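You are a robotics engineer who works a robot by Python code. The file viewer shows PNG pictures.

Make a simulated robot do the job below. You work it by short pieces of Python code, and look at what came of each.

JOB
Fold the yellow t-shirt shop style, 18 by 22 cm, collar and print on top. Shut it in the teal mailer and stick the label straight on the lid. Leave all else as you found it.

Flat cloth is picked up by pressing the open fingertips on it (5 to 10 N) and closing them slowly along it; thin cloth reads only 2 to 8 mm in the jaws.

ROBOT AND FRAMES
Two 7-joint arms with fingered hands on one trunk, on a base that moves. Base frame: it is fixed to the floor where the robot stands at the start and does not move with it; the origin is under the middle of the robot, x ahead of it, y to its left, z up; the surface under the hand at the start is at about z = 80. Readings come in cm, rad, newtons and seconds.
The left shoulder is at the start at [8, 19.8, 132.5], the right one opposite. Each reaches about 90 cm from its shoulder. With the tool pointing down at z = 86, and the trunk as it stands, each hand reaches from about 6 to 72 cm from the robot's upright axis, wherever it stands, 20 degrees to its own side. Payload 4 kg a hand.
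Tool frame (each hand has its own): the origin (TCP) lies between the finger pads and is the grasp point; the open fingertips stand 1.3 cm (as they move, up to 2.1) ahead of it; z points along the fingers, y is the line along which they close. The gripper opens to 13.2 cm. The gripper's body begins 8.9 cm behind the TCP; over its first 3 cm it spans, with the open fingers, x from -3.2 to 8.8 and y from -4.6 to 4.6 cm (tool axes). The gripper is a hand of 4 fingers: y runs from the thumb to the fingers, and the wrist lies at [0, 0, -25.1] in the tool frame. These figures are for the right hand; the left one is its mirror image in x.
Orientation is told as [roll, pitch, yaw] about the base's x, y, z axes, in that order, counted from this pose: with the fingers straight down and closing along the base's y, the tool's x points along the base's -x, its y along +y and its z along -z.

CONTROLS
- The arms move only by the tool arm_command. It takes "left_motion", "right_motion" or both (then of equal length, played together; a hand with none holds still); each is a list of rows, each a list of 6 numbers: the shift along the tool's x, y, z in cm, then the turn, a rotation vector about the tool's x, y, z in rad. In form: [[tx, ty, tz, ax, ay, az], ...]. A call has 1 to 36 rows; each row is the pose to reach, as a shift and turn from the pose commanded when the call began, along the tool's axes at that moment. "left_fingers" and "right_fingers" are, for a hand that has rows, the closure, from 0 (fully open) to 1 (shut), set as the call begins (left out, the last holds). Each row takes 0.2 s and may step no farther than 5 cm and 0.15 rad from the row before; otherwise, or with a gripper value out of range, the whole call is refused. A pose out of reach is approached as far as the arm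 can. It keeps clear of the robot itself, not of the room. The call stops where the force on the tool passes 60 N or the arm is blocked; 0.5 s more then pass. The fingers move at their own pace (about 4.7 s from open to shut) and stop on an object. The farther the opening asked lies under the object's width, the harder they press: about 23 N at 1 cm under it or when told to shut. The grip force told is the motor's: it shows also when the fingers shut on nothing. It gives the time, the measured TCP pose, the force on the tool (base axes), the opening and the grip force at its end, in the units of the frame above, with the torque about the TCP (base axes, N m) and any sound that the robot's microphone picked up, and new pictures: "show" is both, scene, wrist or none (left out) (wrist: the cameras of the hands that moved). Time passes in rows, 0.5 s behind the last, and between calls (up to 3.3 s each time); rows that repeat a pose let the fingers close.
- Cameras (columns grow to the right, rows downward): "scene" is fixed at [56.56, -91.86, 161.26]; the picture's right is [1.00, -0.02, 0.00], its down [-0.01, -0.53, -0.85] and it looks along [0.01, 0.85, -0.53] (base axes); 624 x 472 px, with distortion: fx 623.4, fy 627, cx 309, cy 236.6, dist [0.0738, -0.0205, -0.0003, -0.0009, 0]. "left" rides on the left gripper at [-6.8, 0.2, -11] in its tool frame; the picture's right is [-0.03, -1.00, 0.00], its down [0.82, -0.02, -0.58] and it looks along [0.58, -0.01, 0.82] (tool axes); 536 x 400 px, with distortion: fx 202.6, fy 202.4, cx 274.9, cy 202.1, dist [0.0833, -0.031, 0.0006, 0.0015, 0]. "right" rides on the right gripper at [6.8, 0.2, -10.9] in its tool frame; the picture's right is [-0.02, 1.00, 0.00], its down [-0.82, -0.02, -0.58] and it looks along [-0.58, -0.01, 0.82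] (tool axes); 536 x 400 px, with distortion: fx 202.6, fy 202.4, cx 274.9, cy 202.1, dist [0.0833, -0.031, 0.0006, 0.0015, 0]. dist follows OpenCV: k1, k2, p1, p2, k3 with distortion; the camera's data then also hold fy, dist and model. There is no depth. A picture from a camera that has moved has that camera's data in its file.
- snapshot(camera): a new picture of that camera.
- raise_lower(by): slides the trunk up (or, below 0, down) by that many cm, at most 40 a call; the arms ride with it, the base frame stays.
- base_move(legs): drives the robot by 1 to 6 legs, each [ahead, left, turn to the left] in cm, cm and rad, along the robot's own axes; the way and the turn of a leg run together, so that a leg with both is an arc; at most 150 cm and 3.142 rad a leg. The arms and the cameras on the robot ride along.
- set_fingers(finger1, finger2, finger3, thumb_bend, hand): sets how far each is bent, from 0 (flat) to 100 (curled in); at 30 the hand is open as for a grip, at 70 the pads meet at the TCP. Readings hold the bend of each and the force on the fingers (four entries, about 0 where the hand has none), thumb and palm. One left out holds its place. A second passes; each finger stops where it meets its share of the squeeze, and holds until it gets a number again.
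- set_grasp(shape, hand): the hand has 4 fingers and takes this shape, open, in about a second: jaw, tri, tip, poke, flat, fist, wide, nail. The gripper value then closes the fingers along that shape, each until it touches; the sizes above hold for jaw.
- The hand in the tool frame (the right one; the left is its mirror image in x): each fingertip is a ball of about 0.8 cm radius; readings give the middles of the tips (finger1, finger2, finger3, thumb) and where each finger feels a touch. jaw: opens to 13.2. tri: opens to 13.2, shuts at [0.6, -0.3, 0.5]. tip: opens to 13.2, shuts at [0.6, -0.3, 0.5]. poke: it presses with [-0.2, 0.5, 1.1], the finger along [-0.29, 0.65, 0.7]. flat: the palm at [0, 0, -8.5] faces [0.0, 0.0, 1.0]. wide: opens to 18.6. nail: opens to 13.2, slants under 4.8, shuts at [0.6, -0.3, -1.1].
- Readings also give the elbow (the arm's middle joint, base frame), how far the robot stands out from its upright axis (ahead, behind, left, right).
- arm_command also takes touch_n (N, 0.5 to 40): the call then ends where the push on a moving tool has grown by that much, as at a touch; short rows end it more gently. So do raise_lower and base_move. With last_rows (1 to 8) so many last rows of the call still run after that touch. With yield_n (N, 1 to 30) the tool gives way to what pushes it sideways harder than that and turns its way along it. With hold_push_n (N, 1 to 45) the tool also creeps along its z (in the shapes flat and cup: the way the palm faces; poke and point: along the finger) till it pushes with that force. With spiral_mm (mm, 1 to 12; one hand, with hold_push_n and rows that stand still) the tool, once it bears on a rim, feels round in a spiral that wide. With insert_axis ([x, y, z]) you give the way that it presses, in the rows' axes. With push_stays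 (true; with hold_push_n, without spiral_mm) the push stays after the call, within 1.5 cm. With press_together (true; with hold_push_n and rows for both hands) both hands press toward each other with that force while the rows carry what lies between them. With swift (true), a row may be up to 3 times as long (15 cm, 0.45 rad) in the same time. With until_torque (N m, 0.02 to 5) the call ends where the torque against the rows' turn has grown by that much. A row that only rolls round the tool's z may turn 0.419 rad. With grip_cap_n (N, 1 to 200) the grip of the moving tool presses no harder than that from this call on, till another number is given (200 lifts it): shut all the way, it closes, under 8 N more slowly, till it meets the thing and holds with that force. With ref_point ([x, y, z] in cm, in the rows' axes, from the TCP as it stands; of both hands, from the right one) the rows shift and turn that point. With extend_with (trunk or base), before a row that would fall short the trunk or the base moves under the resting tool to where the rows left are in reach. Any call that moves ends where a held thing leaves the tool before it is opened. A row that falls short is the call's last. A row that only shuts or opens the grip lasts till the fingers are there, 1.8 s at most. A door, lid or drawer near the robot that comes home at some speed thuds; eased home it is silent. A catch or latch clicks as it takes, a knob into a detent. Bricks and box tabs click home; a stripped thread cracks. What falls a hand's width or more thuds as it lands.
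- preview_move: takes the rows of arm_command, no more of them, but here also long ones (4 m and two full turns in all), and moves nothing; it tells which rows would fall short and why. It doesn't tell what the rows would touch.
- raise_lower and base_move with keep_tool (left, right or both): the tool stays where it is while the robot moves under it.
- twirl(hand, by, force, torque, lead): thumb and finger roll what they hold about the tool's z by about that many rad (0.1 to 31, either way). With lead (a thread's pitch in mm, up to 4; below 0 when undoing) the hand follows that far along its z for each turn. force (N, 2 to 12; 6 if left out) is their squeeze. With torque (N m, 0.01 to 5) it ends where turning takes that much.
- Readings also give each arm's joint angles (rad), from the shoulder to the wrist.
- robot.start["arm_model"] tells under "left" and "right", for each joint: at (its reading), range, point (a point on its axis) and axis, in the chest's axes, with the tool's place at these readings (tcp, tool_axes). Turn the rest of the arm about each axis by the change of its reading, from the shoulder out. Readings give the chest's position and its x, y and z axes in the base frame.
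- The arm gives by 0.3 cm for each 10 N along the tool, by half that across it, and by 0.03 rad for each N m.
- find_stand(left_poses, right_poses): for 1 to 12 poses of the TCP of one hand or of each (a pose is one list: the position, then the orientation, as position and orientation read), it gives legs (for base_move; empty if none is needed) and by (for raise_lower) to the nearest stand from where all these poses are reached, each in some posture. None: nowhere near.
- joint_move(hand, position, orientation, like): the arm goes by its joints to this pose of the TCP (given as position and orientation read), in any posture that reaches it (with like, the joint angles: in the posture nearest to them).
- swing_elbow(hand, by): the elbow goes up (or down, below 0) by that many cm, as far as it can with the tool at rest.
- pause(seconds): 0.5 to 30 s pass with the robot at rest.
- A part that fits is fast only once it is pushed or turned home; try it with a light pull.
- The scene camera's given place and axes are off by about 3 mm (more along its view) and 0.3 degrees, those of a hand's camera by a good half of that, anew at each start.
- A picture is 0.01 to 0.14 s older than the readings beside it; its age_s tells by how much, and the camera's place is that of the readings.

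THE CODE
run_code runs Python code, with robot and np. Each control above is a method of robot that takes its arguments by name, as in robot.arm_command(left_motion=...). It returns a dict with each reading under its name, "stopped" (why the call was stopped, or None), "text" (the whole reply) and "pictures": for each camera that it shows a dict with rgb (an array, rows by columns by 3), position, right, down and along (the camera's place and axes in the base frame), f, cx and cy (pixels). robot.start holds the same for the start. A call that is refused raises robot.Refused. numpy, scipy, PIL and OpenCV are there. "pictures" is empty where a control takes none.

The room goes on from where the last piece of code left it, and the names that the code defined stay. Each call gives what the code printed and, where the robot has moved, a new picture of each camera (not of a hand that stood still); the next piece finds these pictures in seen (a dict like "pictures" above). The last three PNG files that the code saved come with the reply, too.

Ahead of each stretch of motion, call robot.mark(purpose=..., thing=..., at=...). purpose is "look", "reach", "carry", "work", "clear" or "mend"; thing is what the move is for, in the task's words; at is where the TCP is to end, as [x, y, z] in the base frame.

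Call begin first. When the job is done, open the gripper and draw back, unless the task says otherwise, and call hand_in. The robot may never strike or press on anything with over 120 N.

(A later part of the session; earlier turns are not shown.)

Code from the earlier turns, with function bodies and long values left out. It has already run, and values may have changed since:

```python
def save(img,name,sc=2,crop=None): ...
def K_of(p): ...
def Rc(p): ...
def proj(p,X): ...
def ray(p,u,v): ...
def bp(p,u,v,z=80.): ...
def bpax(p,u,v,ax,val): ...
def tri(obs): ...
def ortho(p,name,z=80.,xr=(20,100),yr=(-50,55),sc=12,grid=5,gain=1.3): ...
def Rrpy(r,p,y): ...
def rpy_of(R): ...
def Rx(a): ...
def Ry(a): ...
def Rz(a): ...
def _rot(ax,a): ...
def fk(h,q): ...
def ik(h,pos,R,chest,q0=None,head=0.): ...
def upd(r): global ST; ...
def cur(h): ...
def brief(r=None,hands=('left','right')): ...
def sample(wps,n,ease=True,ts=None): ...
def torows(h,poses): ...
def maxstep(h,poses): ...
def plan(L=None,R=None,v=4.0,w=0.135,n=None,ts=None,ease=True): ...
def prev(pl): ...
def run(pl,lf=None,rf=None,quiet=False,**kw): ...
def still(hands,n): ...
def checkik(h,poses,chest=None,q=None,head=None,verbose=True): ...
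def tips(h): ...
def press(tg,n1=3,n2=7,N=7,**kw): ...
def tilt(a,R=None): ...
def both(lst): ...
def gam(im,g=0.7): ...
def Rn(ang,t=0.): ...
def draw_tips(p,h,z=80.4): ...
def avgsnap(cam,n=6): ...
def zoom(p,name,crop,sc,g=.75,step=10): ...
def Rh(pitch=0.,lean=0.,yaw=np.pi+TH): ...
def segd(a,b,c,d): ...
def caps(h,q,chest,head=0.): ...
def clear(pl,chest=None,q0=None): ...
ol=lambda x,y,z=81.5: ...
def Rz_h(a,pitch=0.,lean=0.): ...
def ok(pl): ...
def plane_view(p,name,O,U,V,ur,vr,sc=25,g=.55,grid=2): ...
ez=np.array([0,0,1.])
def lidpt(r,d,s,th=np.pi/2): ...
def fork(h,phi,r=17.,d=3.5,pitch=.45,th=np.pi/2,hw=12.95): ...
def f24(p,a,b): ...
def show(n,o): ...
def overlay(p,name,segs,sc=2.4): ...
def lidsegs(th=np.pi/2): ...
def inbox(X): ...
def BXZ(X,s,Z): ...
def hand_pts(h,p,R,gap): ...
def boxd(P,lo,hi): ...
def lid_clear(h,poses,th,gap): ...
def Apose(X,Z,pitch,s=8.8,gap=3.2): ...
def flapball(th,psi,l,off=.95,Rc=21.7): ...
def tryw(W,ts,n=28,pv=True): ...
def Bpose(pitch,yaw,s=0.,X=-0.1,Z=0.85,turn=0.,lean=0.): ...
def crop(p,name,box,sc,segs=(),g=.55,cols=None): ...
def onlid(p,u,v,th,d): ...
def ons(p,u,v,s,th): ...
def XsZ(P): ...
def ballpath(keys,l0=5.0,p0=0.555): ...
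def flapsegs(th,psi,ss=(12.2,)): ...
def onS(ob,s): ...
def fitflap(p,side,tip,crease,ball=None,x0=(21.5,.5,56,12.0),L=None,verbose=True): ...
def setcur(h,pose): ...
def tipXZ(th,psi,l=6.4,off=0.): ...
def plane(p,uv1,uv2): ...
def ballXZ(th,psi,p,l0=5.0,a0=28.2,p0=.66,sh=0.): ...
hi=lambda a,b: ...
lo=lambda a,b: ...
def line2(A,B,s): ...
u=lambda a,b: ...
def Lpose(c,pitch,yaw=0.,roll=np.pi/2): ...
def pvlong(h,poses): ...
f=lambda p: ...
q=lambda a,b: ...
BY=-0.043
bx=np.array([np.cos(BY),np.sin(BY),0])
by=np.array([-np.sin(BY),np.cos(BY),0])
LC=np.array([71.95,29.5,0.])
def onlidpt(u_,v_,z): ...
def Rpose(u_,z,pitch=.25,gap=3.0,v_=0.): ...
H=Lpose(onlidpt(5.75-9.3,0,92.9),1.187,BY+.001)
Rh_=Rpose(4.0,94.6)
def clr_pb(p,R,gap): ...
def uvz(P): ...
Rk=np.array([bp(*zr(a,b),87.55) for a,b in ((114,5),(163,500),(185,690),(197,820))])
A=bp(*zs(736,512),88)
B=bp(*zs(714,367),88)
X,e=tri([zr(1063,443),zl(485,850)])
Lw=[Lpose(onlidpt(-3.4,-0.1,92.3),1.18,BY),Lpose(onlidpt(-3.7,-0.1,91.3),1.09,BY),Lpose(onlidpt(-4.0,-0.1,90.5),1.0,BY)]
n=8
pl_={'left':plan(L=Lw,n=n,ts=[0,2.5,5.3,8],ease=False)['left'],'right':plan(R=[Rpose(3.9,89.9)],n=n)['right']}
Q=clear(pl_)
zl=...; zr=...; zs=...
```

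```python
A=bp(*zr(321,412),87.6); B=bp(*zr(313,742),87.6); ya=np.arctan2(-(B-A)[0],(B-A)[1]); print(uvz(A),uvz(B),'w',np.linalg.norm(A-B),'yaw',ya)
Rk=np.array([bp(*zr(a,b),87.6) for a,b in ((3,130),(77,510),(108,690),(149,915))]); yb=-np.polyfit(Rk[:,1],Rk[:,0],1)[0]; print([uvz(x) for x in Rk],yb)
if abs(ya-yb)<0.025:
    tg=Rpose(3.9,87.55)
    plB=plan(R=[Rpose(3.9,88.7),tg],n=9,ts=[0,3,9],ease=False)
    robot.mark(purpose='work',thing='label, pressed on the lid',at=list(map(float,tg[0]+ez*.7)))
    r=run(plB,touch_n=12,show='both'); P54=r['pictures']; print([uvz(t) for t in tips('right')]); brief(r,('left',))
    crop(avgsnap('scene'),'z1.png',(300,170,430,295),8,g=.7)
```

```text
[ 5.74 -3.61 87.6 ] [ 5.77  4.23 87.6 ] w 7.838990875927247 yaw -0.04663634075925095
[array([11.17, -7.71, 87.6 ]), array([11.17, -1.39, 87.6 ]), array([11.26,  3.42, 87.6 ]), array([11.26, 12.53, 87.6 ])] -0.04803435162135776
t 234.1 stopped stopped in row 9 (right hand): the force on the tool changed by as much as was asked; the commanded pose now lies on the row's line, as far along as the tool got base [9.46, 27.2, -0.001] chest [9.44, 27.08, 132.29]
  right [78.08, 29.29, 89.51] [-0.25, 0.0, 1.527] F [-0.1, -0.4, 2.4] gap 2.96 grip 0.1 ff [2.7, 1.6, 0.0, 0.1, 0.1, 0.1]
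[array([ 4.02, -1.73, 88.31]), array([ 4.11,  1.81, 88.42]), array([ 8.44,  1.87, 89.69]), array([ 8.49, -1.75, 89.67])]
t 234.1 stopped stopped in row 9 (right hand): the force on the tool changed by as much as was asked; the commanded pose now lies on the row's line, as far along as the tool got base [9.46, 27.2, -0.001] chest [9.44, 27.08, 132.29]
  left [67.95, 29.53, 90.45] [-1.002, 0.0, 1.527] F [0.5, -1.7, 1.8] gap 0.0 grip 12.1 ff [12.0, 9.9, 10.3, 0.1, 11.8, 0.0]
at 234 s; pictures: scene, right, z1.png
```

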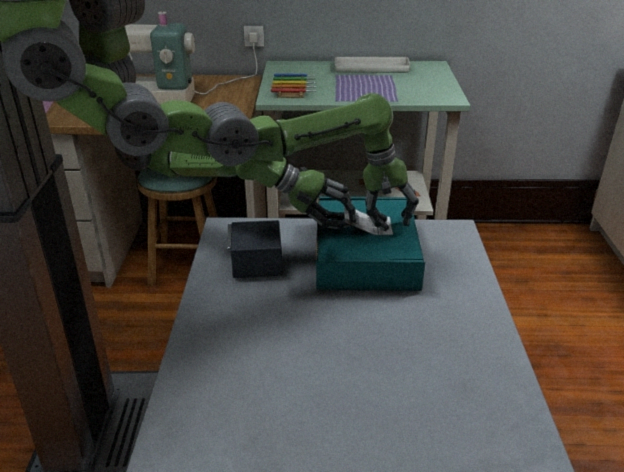

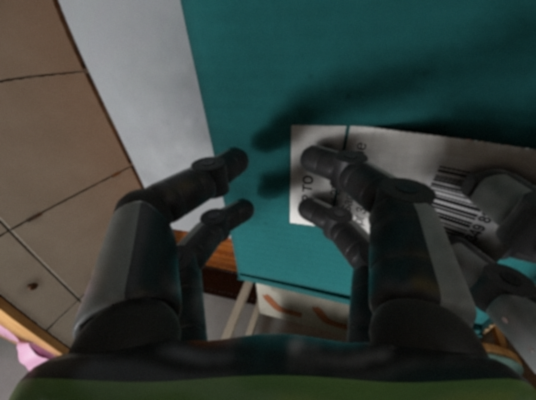

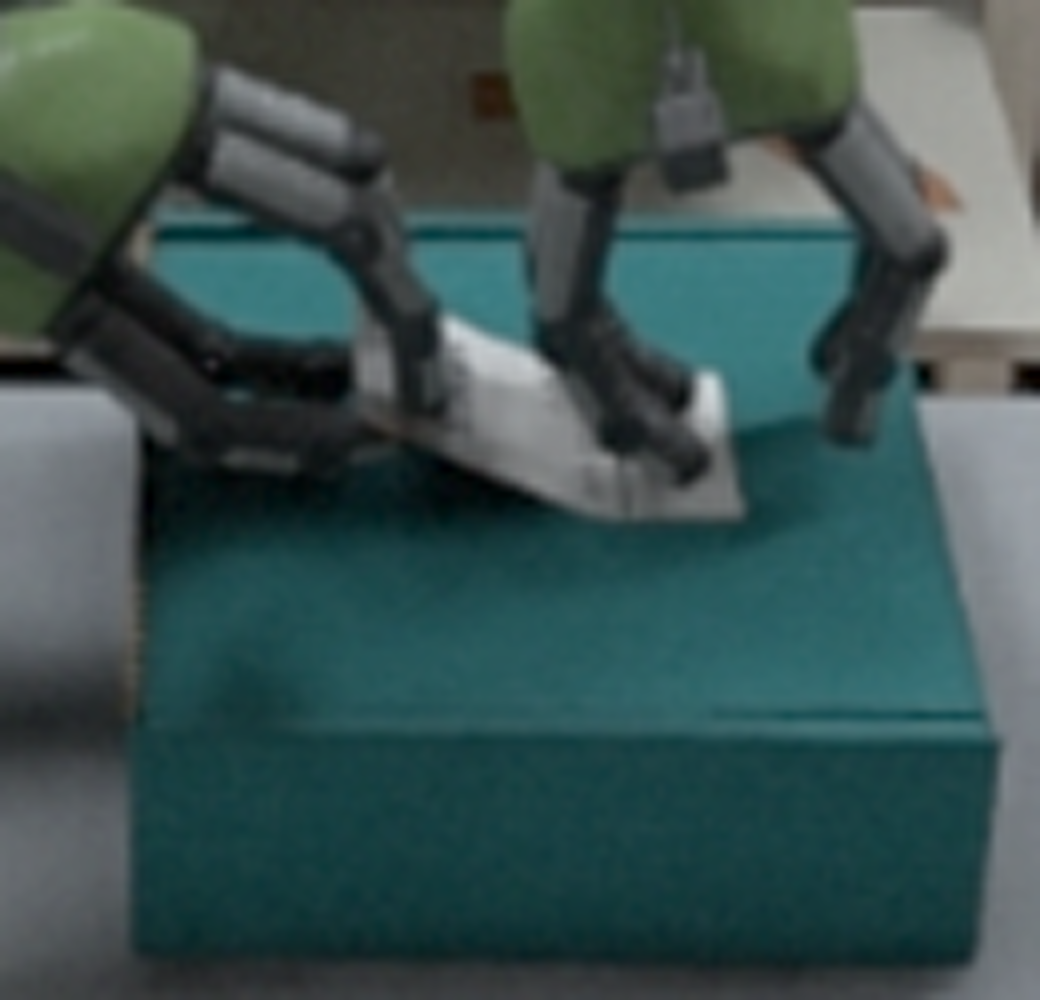

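```python
Rr=avgsnap('right',8); zr=zoom(Rr,'z1.png',(275,105,455,245),6,g=.6,step=20)
Ll=avgsnap('left',8); zl=zoom(Ll,'z2.png',(230,80,340,250),6,g=.7,step=20)
print(uvz(bp(Rr,350,126,87.55)),uvz(bp(Rr,291,126,87.55)))
```

```text
[ 2.25 -3.53 87.55] [ 5.59 -3.43 87.55]
at 234 s; pictures: z1.png, z2.png
```

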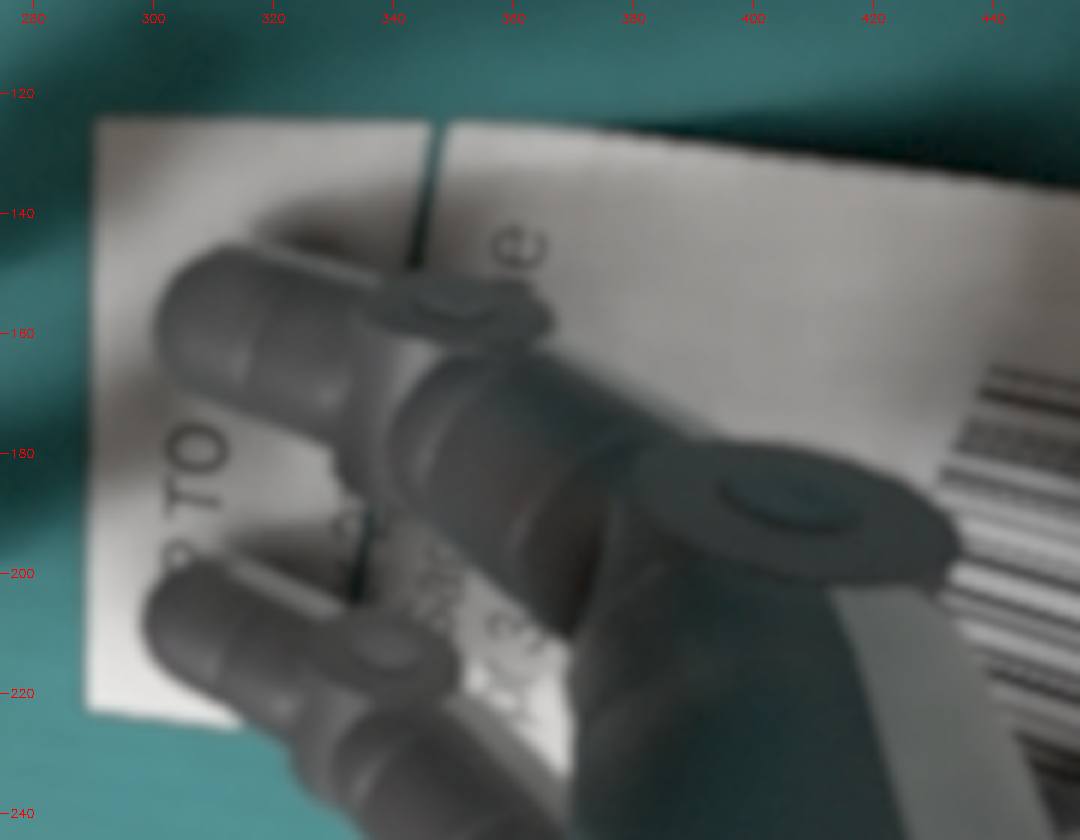

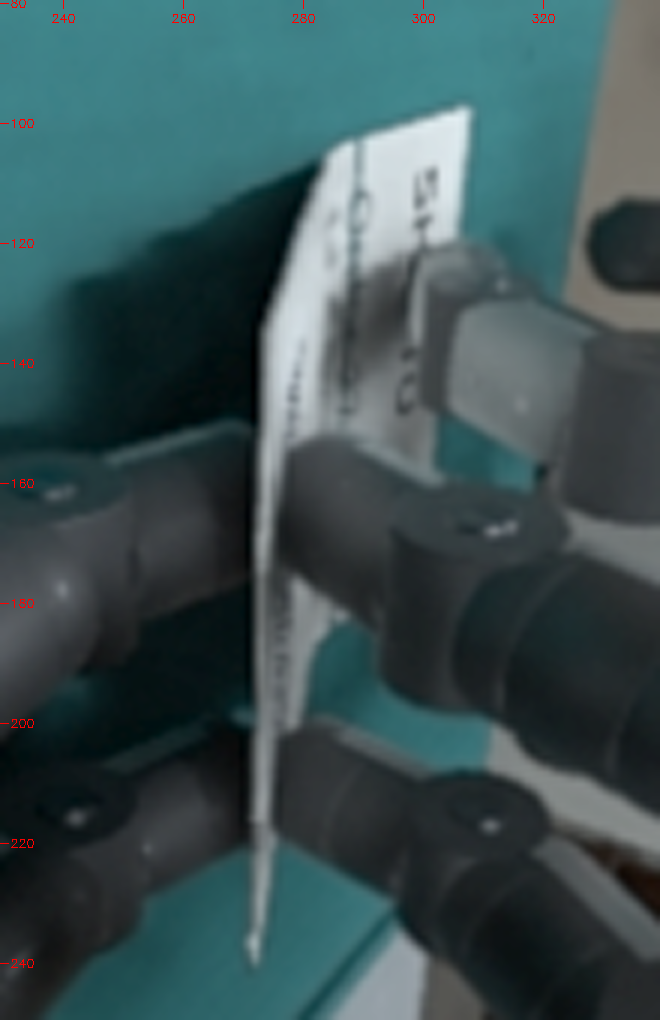

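```python
pl0,Rl0=cur('left'); pb,Rb=cur('right')
Lw=[(pl0+ez*.15,Rl0),(pl0-bx*1.5+ez*.5,Rl0),(pl0-bx*3.6+ez*.95,Rl0),(pl0-bx*7+ez*2.6,Rl0)]
n=12
pl_={'left':plan(L=Lw,n=n,ts=[0,3,6.3,9.3,12],ease=False)['left'],'right':[(pb-ez*.15,Rb)]*n}
print(np.round([clr_pb(p,R,.9) for p,R in pl_['left']],1))
robot.mark(purpose='clear',thing='label',at=list(map(float,Lw[-1][0])))
if ok(pl_):
    r=run(pl_,lf=1-1.0/13.2,show='both'); P55=r['pictures']
    crop(avgsnap('scene'),'z1.png',(280,170,430,295),7,g=.7)
    Rr=avgsnap('right'); zr=zoom(Rr,'z2.png',(200,60,536,300),3.5,g=.7,step=20)
    Ll=avgsnap('left'); zl=zoom(Ll,'z3.png',(200,50,380,250),5,g=.7,step=20)
```

```text
[0.5 0.5 0.6 0.7 0.8 0.9 1.  1.1 1.3 1.6 2.3 3.1]
12 rows: every row is in reach
left fingertips at the last pose, as now bent (base frame): [[61.2, 31.6, 92.2], [61.0, 28.0, 92.2], [61.6, 28.0, 93.2], [61.7, 31.6, 93.2]]
right fingertips at the last pose, as now bent (base frame): [[75.8, 27.6, 88.0], [76.0, 31.2, 88.0], [80.4, 31.0, 89.2], [80.2, 27.4, 89.2]]
t 237.1 stopped None base [9.46, 27.2, -0.001] chest [9.33, 27.11, 132.3]
  left [60.98, 29.86, 93.14] [-1.002, 0.0, 1.527] F [-0.4, -1.0, 1.0] gap 0.92 grip 0.1 ff [0.6, 0.0, 0.0, 0.1, 0.1, 0.1]
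  right [77.93, 29.34, 89.45] [-0.248, -0.002, 1.527] F [-1.8, -0.8, 4.7] gap 3.03 grip 0.1 ff [2.7, 2.9, 0.0, 0.0, 0.1, 0.0]
at 237 s; pictures: scene, left, z1.png, z2.png, z3.png
```

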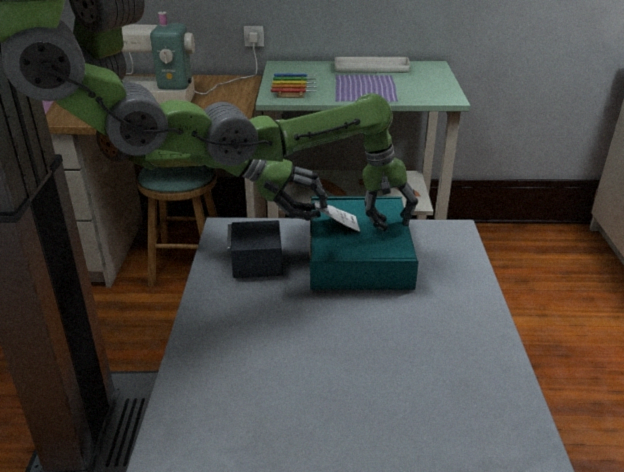

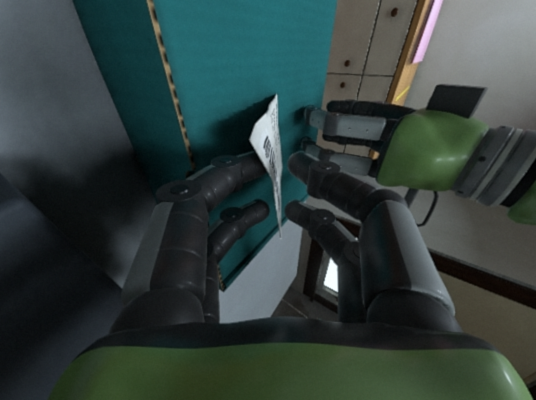

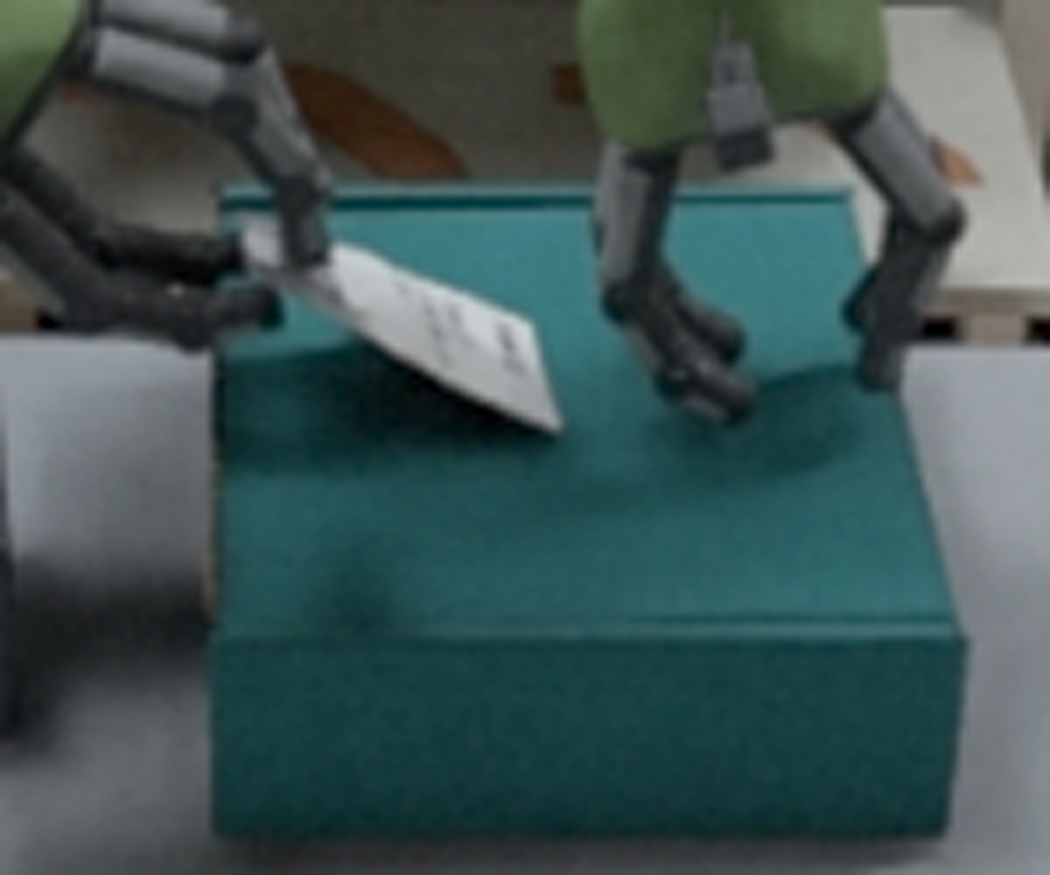

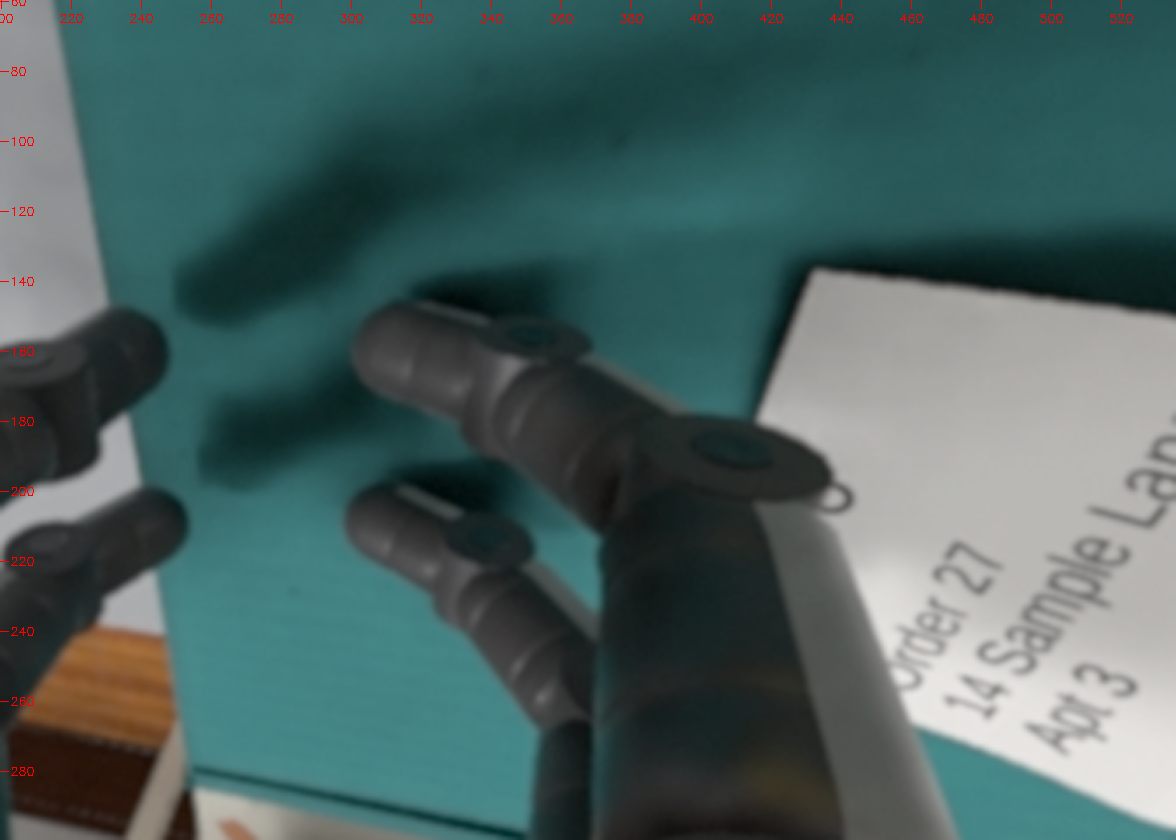

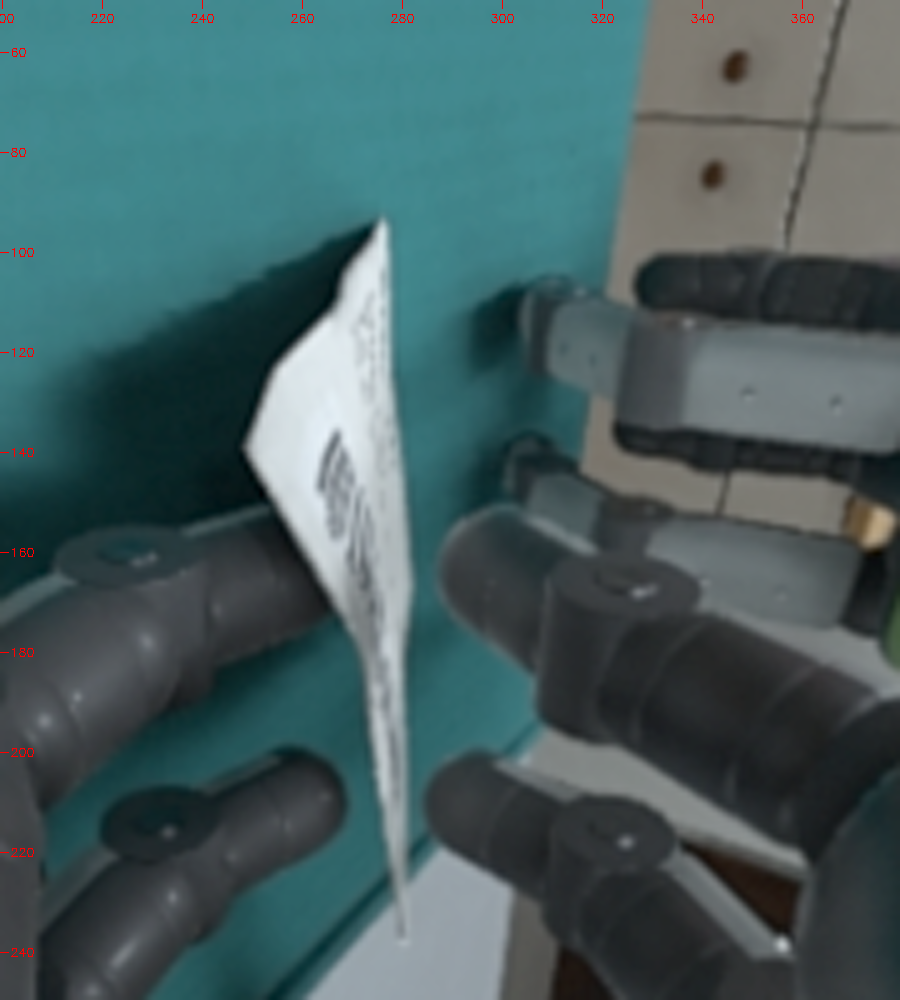

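```python
print(r['text'])
Ll=avgsnap('left',8); zl=zoom(Ll,'z1.png',(225,85,315,245),7,g=.6,step=10)
S=avgsnap('scene',16); zs=zoom(S,'z2.png',(295,185,375,245),14,g=.7)
Rr=avgsnap('right',6); zr=zoom(Rr,'z3.png',(380,110,536,320),5,g=.7,step=20)
```

```text
time: 237.1
left_position: [60.98, 29.86, 93.14]
left_orientation: [-1.002, 0.0, 1.527]
left_force: [-0.4, -1.0, 1.0]
left_wrist_torque: [0.1, 0.14, 0.09]
left_finger_gap: 0.92
left_gripper_force: 0.1
left_shape: jaw
left_bend: [67.0, 67.0, 67.0, 67.0]
left_finger forces: [0.6, 0.0, 0.0, 0.1, 0.1, 0.1]
left_fingertips: [[-1.77, 1.31, 0.55], [1.78, 1.29, 0.52], [1.81, -1.42, 0.47], [-1.75, -1.3, 0.66]]
left_touch: [[-2.21, 0.75, 0.64], -, -, -]
left_joint angles: [-0.618, -0.494, 0.6, 1.763, 2.244, 1.206, 0.321]
left_elbow: [15.1, 48.3, 101.2]
right_position: [77.93, 29.34, 89.45]
right_orientation: [-0.248, -0.002, 1.527]
right_force: [-1.8, -0.8, 4.7]
right_wrist_torque: [0.25, 0.22, 0.09]
right_finger_gap: 3.03
right_gripper_force: 0.1
right_shape: jaw
right_bend: [61.0, 61.0, 61.0, 61.0]
right_finger forces: [2.7, 2.9, 0.0, 0.0, 0.1, 0.0]
right_fingertips: [[1.79, 2.2, 0.47], [-1.81, 2.31, 0.47], [-1.82, -2.28, 0.4], [1.8, -2.32, 0.43]]
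right_touch: [[1.88, 2.15, 1.42], [-1.8, 2.25, 1.38], -, -]
right_joint angles: [-0.389, 0.784, 0.253, 0.616, 2.515, 1.712, -0.089]
right_elbow: [43.2, 17.9, 115.0]
left joints allow a turn about the tool's z of: [3.491, -2.618]
right joints allow a turn about the tool's z of: [2.967, -2.967]
trunk travel left (down, up): [-73.3, 10.7]
robot x, y, heading: [9.46, 27.2, -0.001]
stands out: [74.0, 28.0, 32.0, 29.0]
chest position: [9.33, 27.11, 132.3]
chest axes: [[1.0, -0.0016, -0.0012], [0.0016, 1.0, -0.0005], [0.0012, 0.0005, 1.0]]
at 237 s; pictures: z1.png, z2.png, z3.png
```

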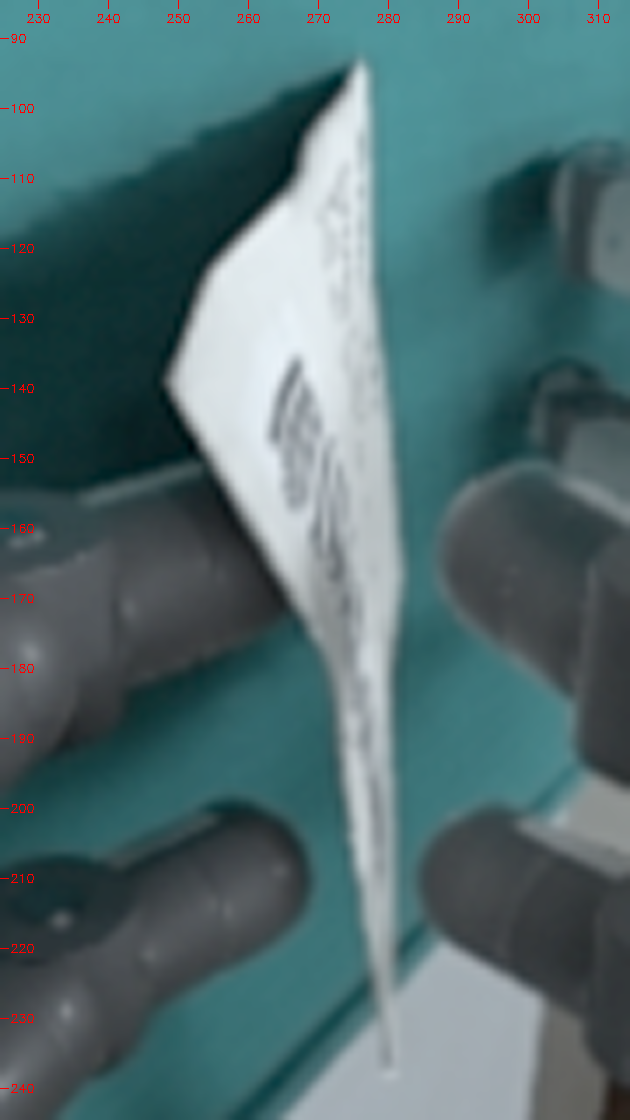

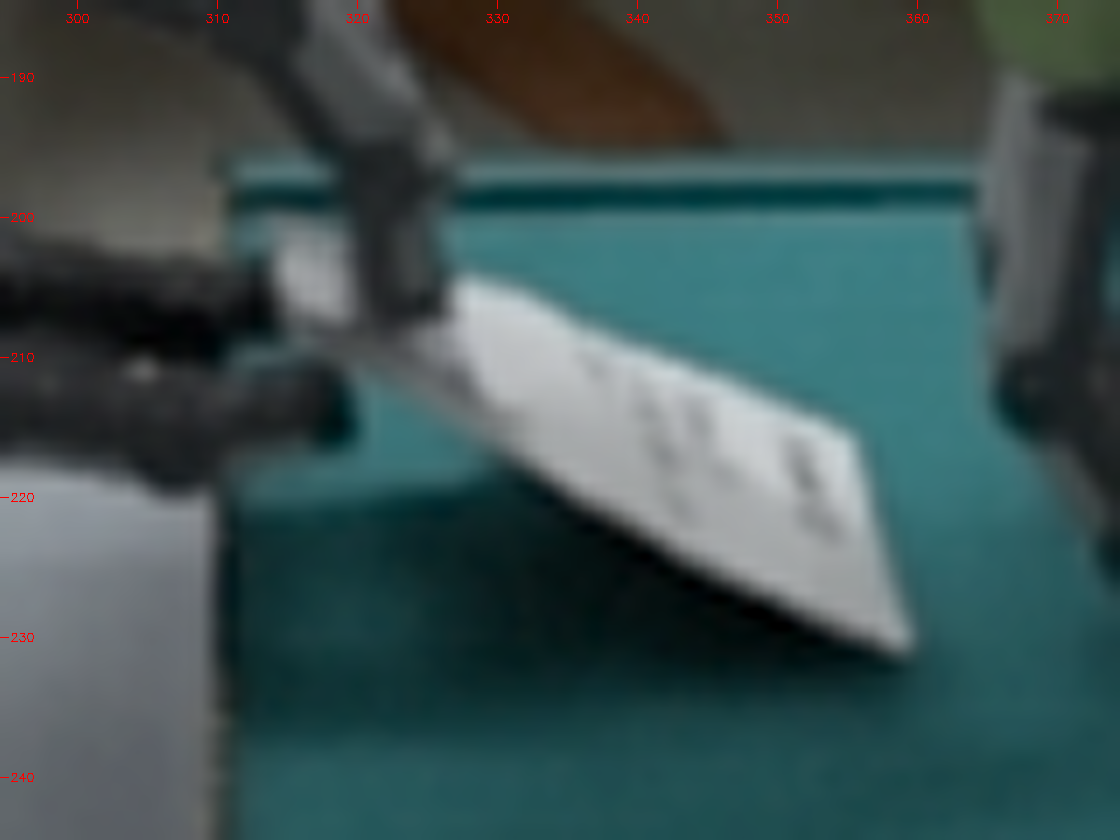

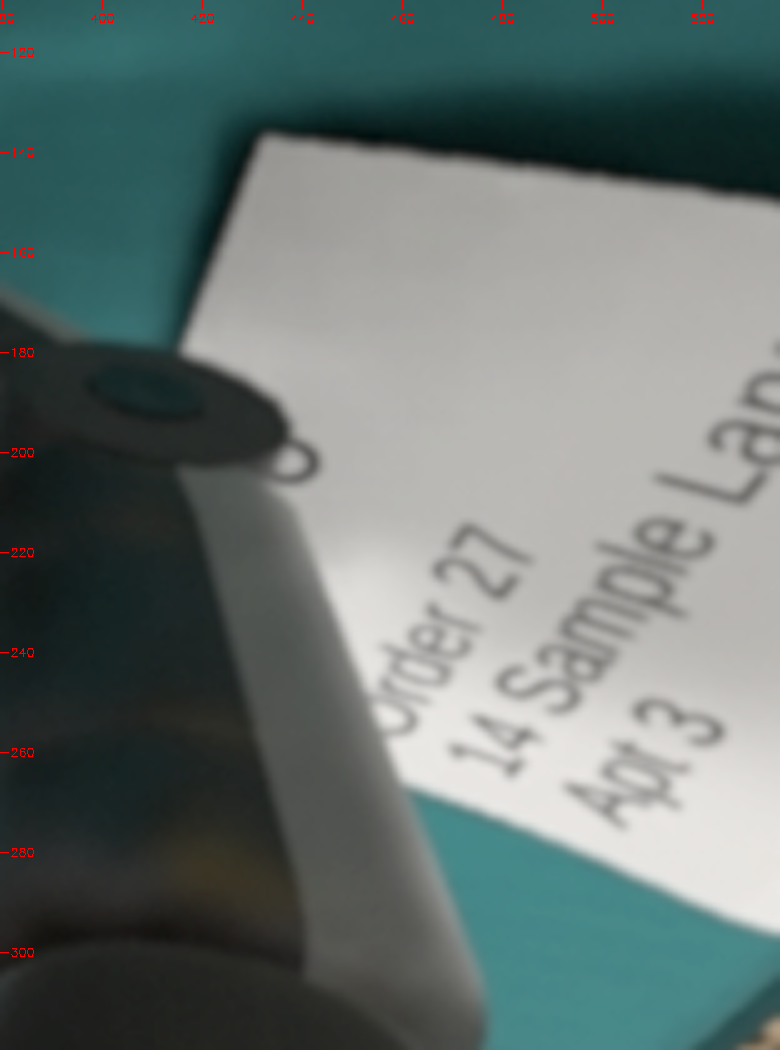

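```python
zs3=zoom(S,'z1.png',(300,190,425,295),8,g=.7)
X,e=tri([zl(363,57),zr(398,785)]); print('far left (right cam edge only)',uvz(X),e)
for z in (87.2,87.5,87.8,88.1): print(z,'FL left cam',uvz(bp(*zl(363,57),z)),'FR right cam',uvz(bp(*zr(262,130),z)),'edge',uvz(bp(*zr(180,350),z)),'| scene FL',uvz(bp(*zs(855,437),z)),'FR',uvz(bp(*zs(914,650),z)))
p=Rr; Rk=np.array([bp(p,200+a/3.5-.5,60+b/3.5-.5,87.6) for a,b in ((56,5),(108,300),(142,480),(187,760))]); print([uvz(x) for x in Rk],-np.polyfit(Rk[:,1],Rk[:,0],1)[0])
print([uvz(t) for t in tips('left')],[uvz(t) for t in tips('right')])
```

```text
far left (right cam edge only) [-5.33  4.33 89.36] [0.16579813776231328, 0.16579813776231522]
87.2 FL left cam [-1.69  3.91 87.2 ] FR right cam [-2.05 -3.   87.2 ] edge [-2.19 -0.37 87.2 ] | scene FL [-2.43  6.2  87.2 ] FR [-1.73 -0.65 87.2 ]
87.5 FL left cam [-2.17  3.98 87.5 ] FR right cam [-1.93 -3.09 87.5 ] edge [-2.06 -0.52 87.5 ] | scene FL [-2.46  5.68 87.5 ] FR [-1.76 -1.14 87.5 ]
87.8 FL left cam [-2.65  4.06 87.8 ] FR right cam [-1.81 -3.18 87.8 ] edge [-1.94 -0.67 87.8 ] | scene FL [-2.49  5.16 87.8 ] FR [-1.8  -1.63 87.8 ]
88.1 FL left cam [-3.13  4.13 88.1 ] FR right cam [-1.68 -3.27 88.1 ] edge [-1.81 -0.82 88.1 ] | scene FL [-2.52  4.64 88.1 ] FR [-1.83 -2.12 88.1 ]
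[array([ 9.64, -6.57, 87.6 ]), array([ 9.58, -1.99, 87.6 ]), array([ 9.45,  2.22, 87.6 ]), array([ 9.32, 12.75, 87.6 ])] -0.026224199018754345
[array([-11.22,   1.66,  91.74]), array([-11.23,  -1.89,  91.77]), array([-9.82, -1.92, 94.08]), array([-9.72,  1.64, 93.88])] [array([ 3.96, -1.69, 88.45]), array([ 3.86,  1.91, 88.43]), array([ 8.29,  1.92, 89.63]), array([ 8.33, -1.7 , 89.6 ])]
at 237 s; pictures: z1.png
```

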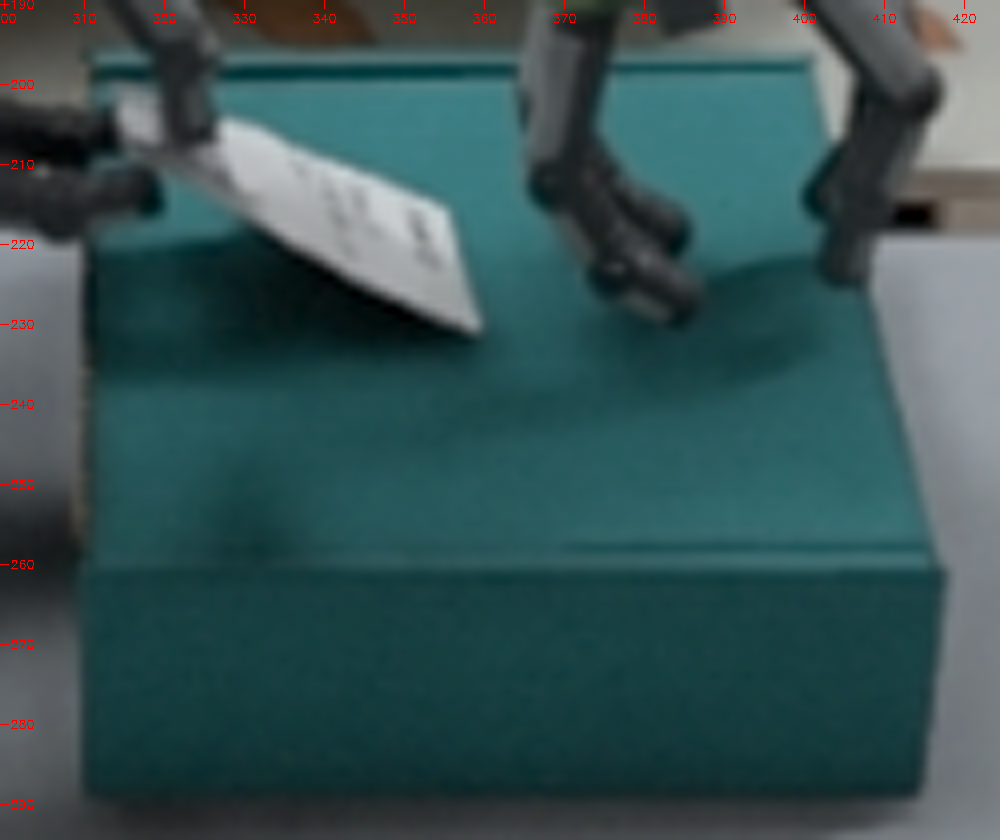

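```python
C=np.array([bp(*zs3(a,b),87.55) for a,b in ((80,568),(946,571),(812,58),(91,56))])
ys=[np.arctan2(*(C[1]-C[0])[[1,0]]),np.arctan2(*(C[2]-C[3])[[1,0]]),np.arctan2(-(C[3]-C[0])[0],(C[3]-C[0])[1]),np.arctan2(-(C[2]-C[1])[0],(C[2]-C[1])[1])]
print(C.mean(0),np.round(ys,3))
LC=LC+(C.mean(0)-np.array([71.82,30.32,87.55]))*[1,1,0]; BY=float((np.mean(ys)-0.004-0.026)/2); print(LC,BY)
bx=np.array([np.cos(BY),np.sin(BY),0]); by=np.array([-np.sin(BY),np.cos(BY),0])
pl0,Rl0=cur('left'); pb,Rb=cur('right')
H=Lpose(onlidpt(-3.2,0,93.5),1.18,BY-0.03)
Lw=[(pl0+ez*.2,Rl0),Lpose(pl0+np.array([0.5,0,0.7]),1.14,-0.05),H]
def Rw_(u_,z,v_=0.,pitch=.25): return Rpose(u_,z,pitch=pitch,gap=13.2,v_=v_)
Rh_=Rw_(2.2,94.0)
n=14
pl_={'left':plan(L=Lw,n=n,ts=[0,3,7,14],ease=False)['left'],'right':plan(R=[(pb+ez*3,Rb),(Rh_[0]+np.array([-.5,0,.3]),Rh_[1]),Rh_],n=n,ts=[0,3,9,14],ease=False)['right']}
Q=clear(pl_); print(Rh_[0],pb)
robot.mark(purpose='mend',thing='label',at=list(map(float,H[0])))
if ok(pl_):
    r=run(pl_,lf=1-0.15/13.2,rf=0.0,grip_cap_n=9,show='both'); P56=r['pictures']; print(r['left_fingertips'],r.get('left_touch'))
    S=avgsnap('scene',8); zs=zoom(S,'z1.png',(295,170,425,270),8,g=.7)
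    Rr=avgsnap('right'); zr=zoom(Rr,'z2.png',(200,40,536,340),3.5,g=.7,step=20)
    Ll=avgsnap('left'); zl=zoom(Ll,'z3.png',(200,60,360,260),5,g=.7,step=20)
```

```text
[70.22 30.51 87.55] [-0.02 -0.02 -0.03 -0.02]
[70.35 29.69  0.  ] -0.02680538652978424
left err [0. 0. 0. 0. 0. 0. 0. 0. 0. 0. 0. 0. 0. 0.] qend [-0.53 -0.34  0.49  1.63  2.24  0.88  0.48]
right err [0. 0. 0. 0. 0. 0. 0. 0. 0. 0. 0. 0. 0. 0.] qend [-0.38  0.87  0.31  0.57  2.46  1.85 -0.19]
clear [4.  4.3 4.5 5.3 6.1 7.  8.  8.4 8.5 8.5 7.9 7.3 6.5 5.7]
[79.6  29.44 96.32] [77.93 29.34 89.45]
14 rows: every row is in reach
left fingertips at the last pose, as now bent (base frame): [[67.3, 31.6, 92.0], [67.0, 28.0, 92.1], [68.0, 27.9, 94.5], [68.3, 31.5, 94.4]]
right fingertips at the last pose, as now bent (base frame): [[77.5, 27.7, 95.0], [77.6, 31.3, 94.9], [82.0, 31.2, 96.1], [81.9, 27.5, 96.1]]
t 240.5 stopped None base [9.46, 27.2, -0.001] chest [9.51, 27.1, 132.29]
  left [67.22, 29.74, 93.45] [-1.178, -0.002, 1.515] F [0.3, -3.1, 1.8] gap 0.03 grip 9.2 ff [6.1, 6.4, 7.3, 0.0, 5.9, 0.0]
  right [79.63, 29.36, 96.03] [-0.25, 0.002, 1.546] F [-0.3, -1.1, -1.0] gap 13.06 grip 0.1 ff [0.0, 0.1, 0.0, 0.0, 0.0, 0.1]
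[[-1.8, 0.82, 0.38], [1.8, 0.58, 0.31], [1.77, -0.67, 0.42], [-1.81, -0.44, 0.34]] [[-1.81, 0.19, 0.4], [1.72, 0.01, 0.36], [1.75, 0.02, 0.33], [-1.78, 0.18, 0.36]]
at 241 s; pictures: scene, right, left, z1.png, z2.png, z3.png
```

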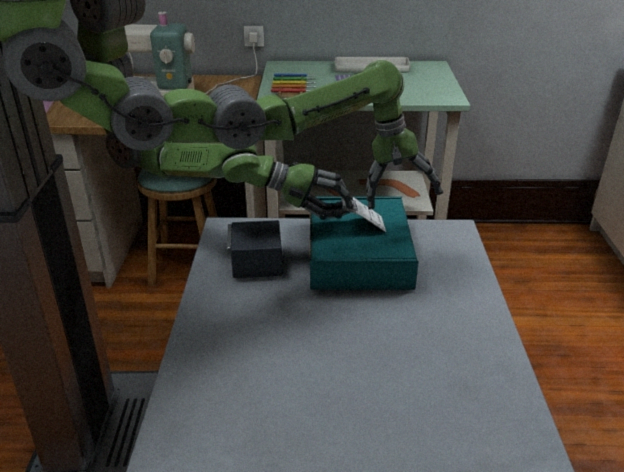

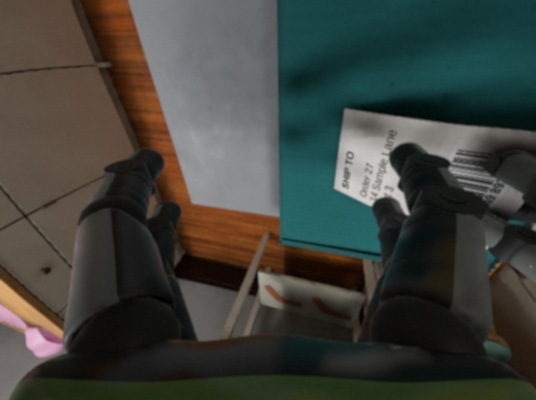

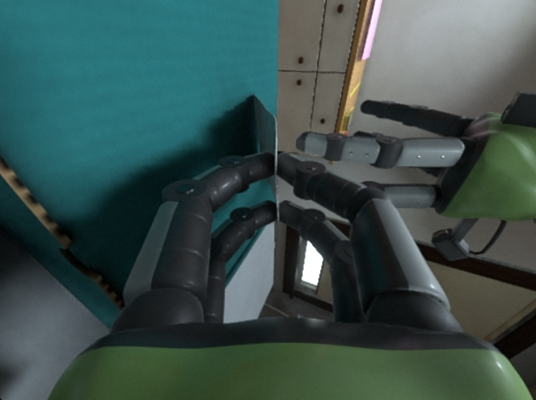

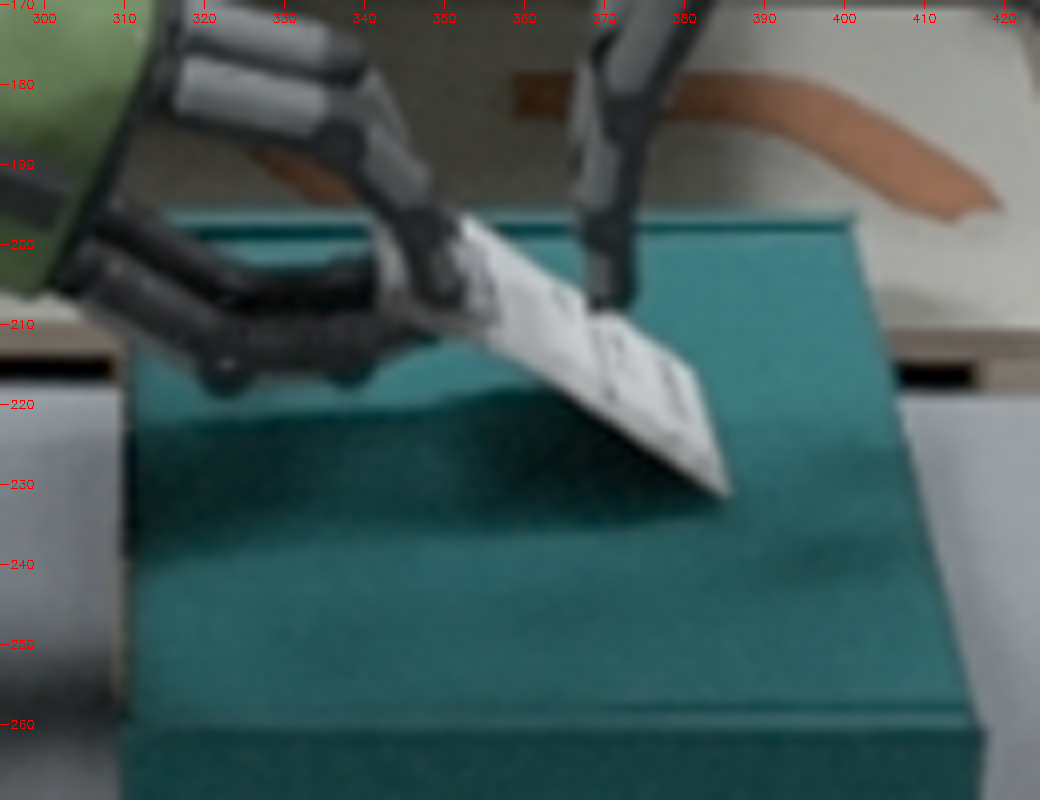

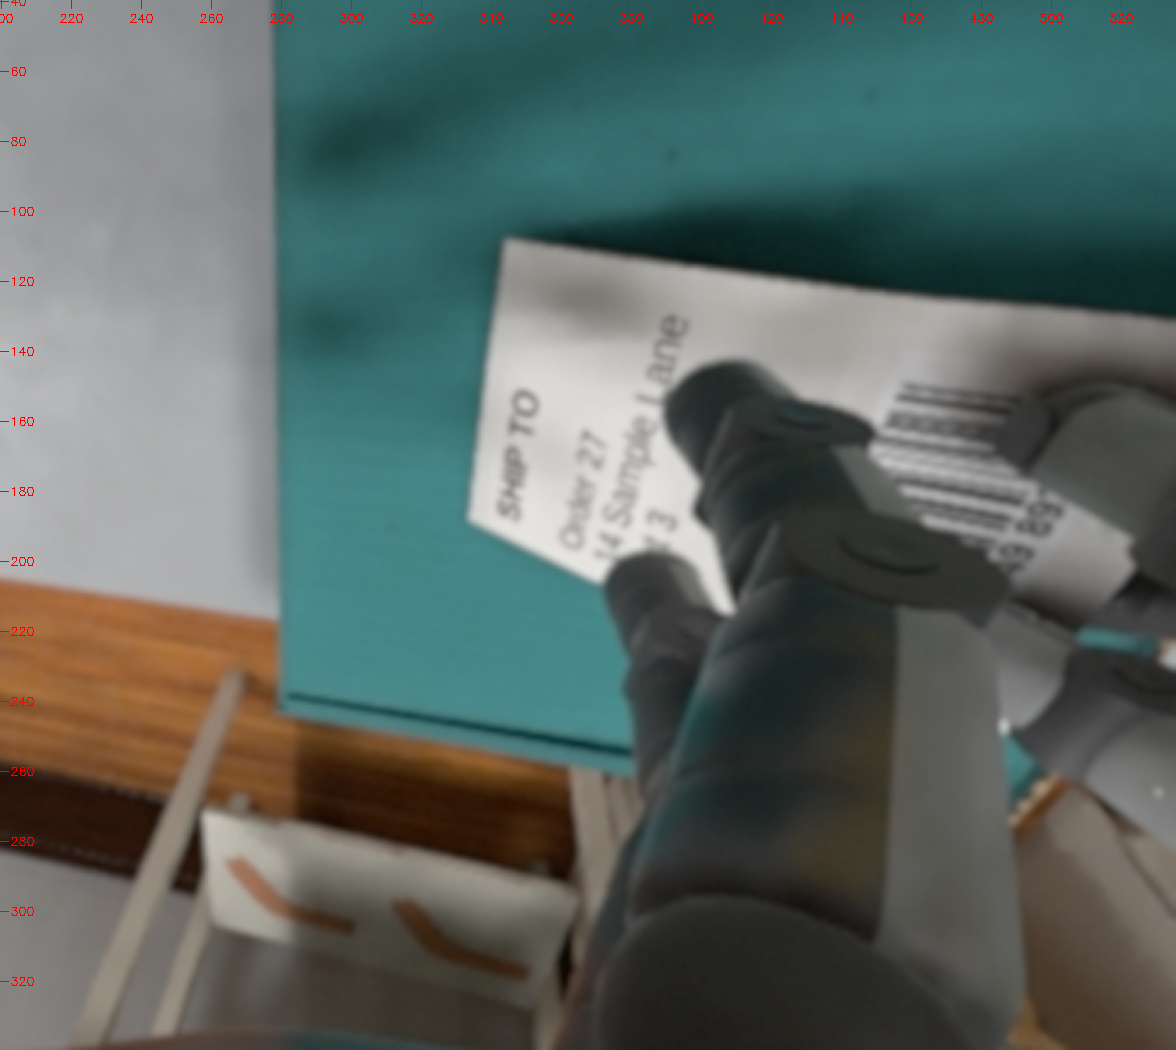

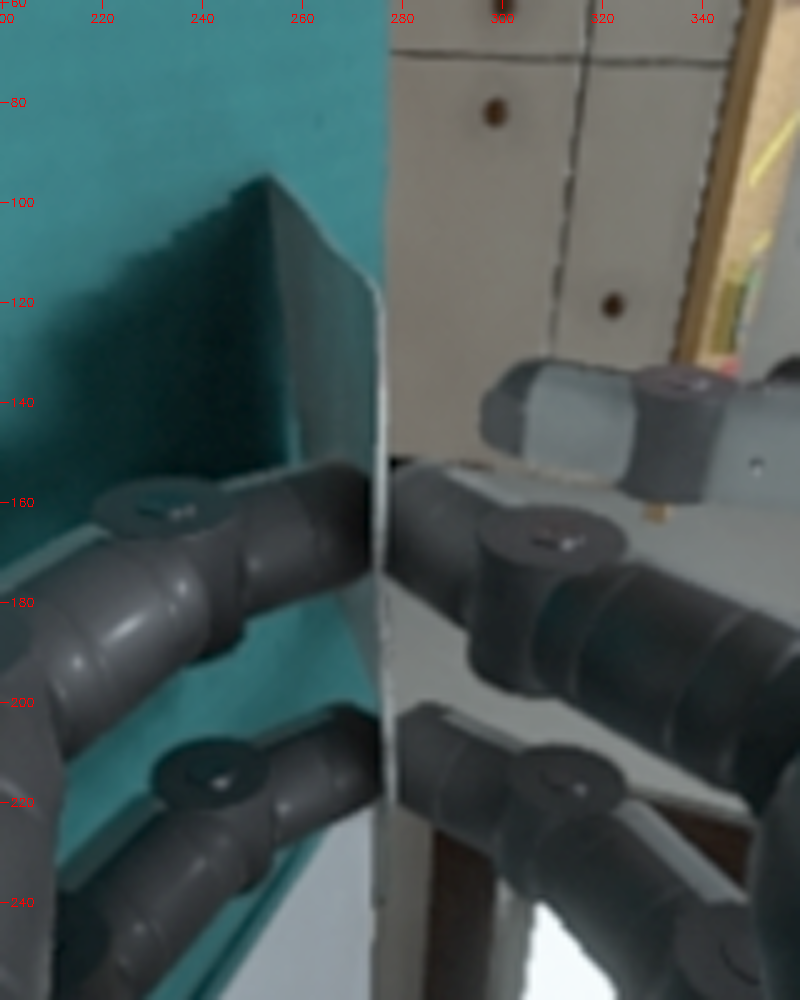

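```python
X,e=tri([zr(467,520),zl(268,172)]); print('far left',uvz(X),e)
for z in (87.8,88.1,88.4):
    A=bp(*zr(505,236),z); B=bp(*zr(467,520),z); print(z,uvz(A),uvz(B),'w',round(np.linalg.norm(A-B),2),'yaw',round(np.arctan2(-(B-A)[0],(B-A)[1]),4))
Rk=np.array([bp(*zr(a,b),87.6) for a,b in ((272,5),(276,300),(278,600),(281,705))]); print([uvz(x) for x in Rk],-np.polyfit(Rk[:,1],Rk[:,0],1)[0])
for z in (88.1,88.4):
    A=bp(*zs(733,500),z); B=bp(*zs(693,367),z); print('scene',uvz(A),uvz(B),np.arctan2(-(B-A)[0],(B-A)[1]))
print('FR tri',uvz(tri([zr(505,236),zl(287,640)])[0]))
print(cur('left')[1][:,0],BY)
```

```text
far left [ 5.32  3.91 87.83] [0.17347972237478768, 0.17347972237478254]
87.8 [ 5.65 -3.47 87.8 ] [ 5.38  4.11 87.8 ] w 7.59 yaw 0.0082
88.1 [ 5.66 -3.52 88.1 ] [ 5.4   3.94 88.1 ] w 7.46 yaw 0.0082
88.4 [ 5.67 -3.58 88.4 ] [ 5.42  3.76 88.4 ] w 7.34 yaw 0.0082
[array([11.15, -7.74, 87.6 ]), array([11.13, -1.84, 87.6 ]), array([11.18,  8.23, 87.6 ]), array([11.13, 13.39, 87.6 ])] -0.02706808755845116
scene [ 5.6  -2.64 88.1 ] [ 5.14  4.74 88.1 ] 0.03618286220082087
scene [ 5.54 -3.13 88.4 ] [ 5.07  4.22 88.4 ] 0.03618286220081866
FR tri [ 4.94 -4.5  88.35]
[-0.06 -1.   -0.  ] -0.02680538652978424
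at 241 s; pictures: none, as the robot has not moved
```

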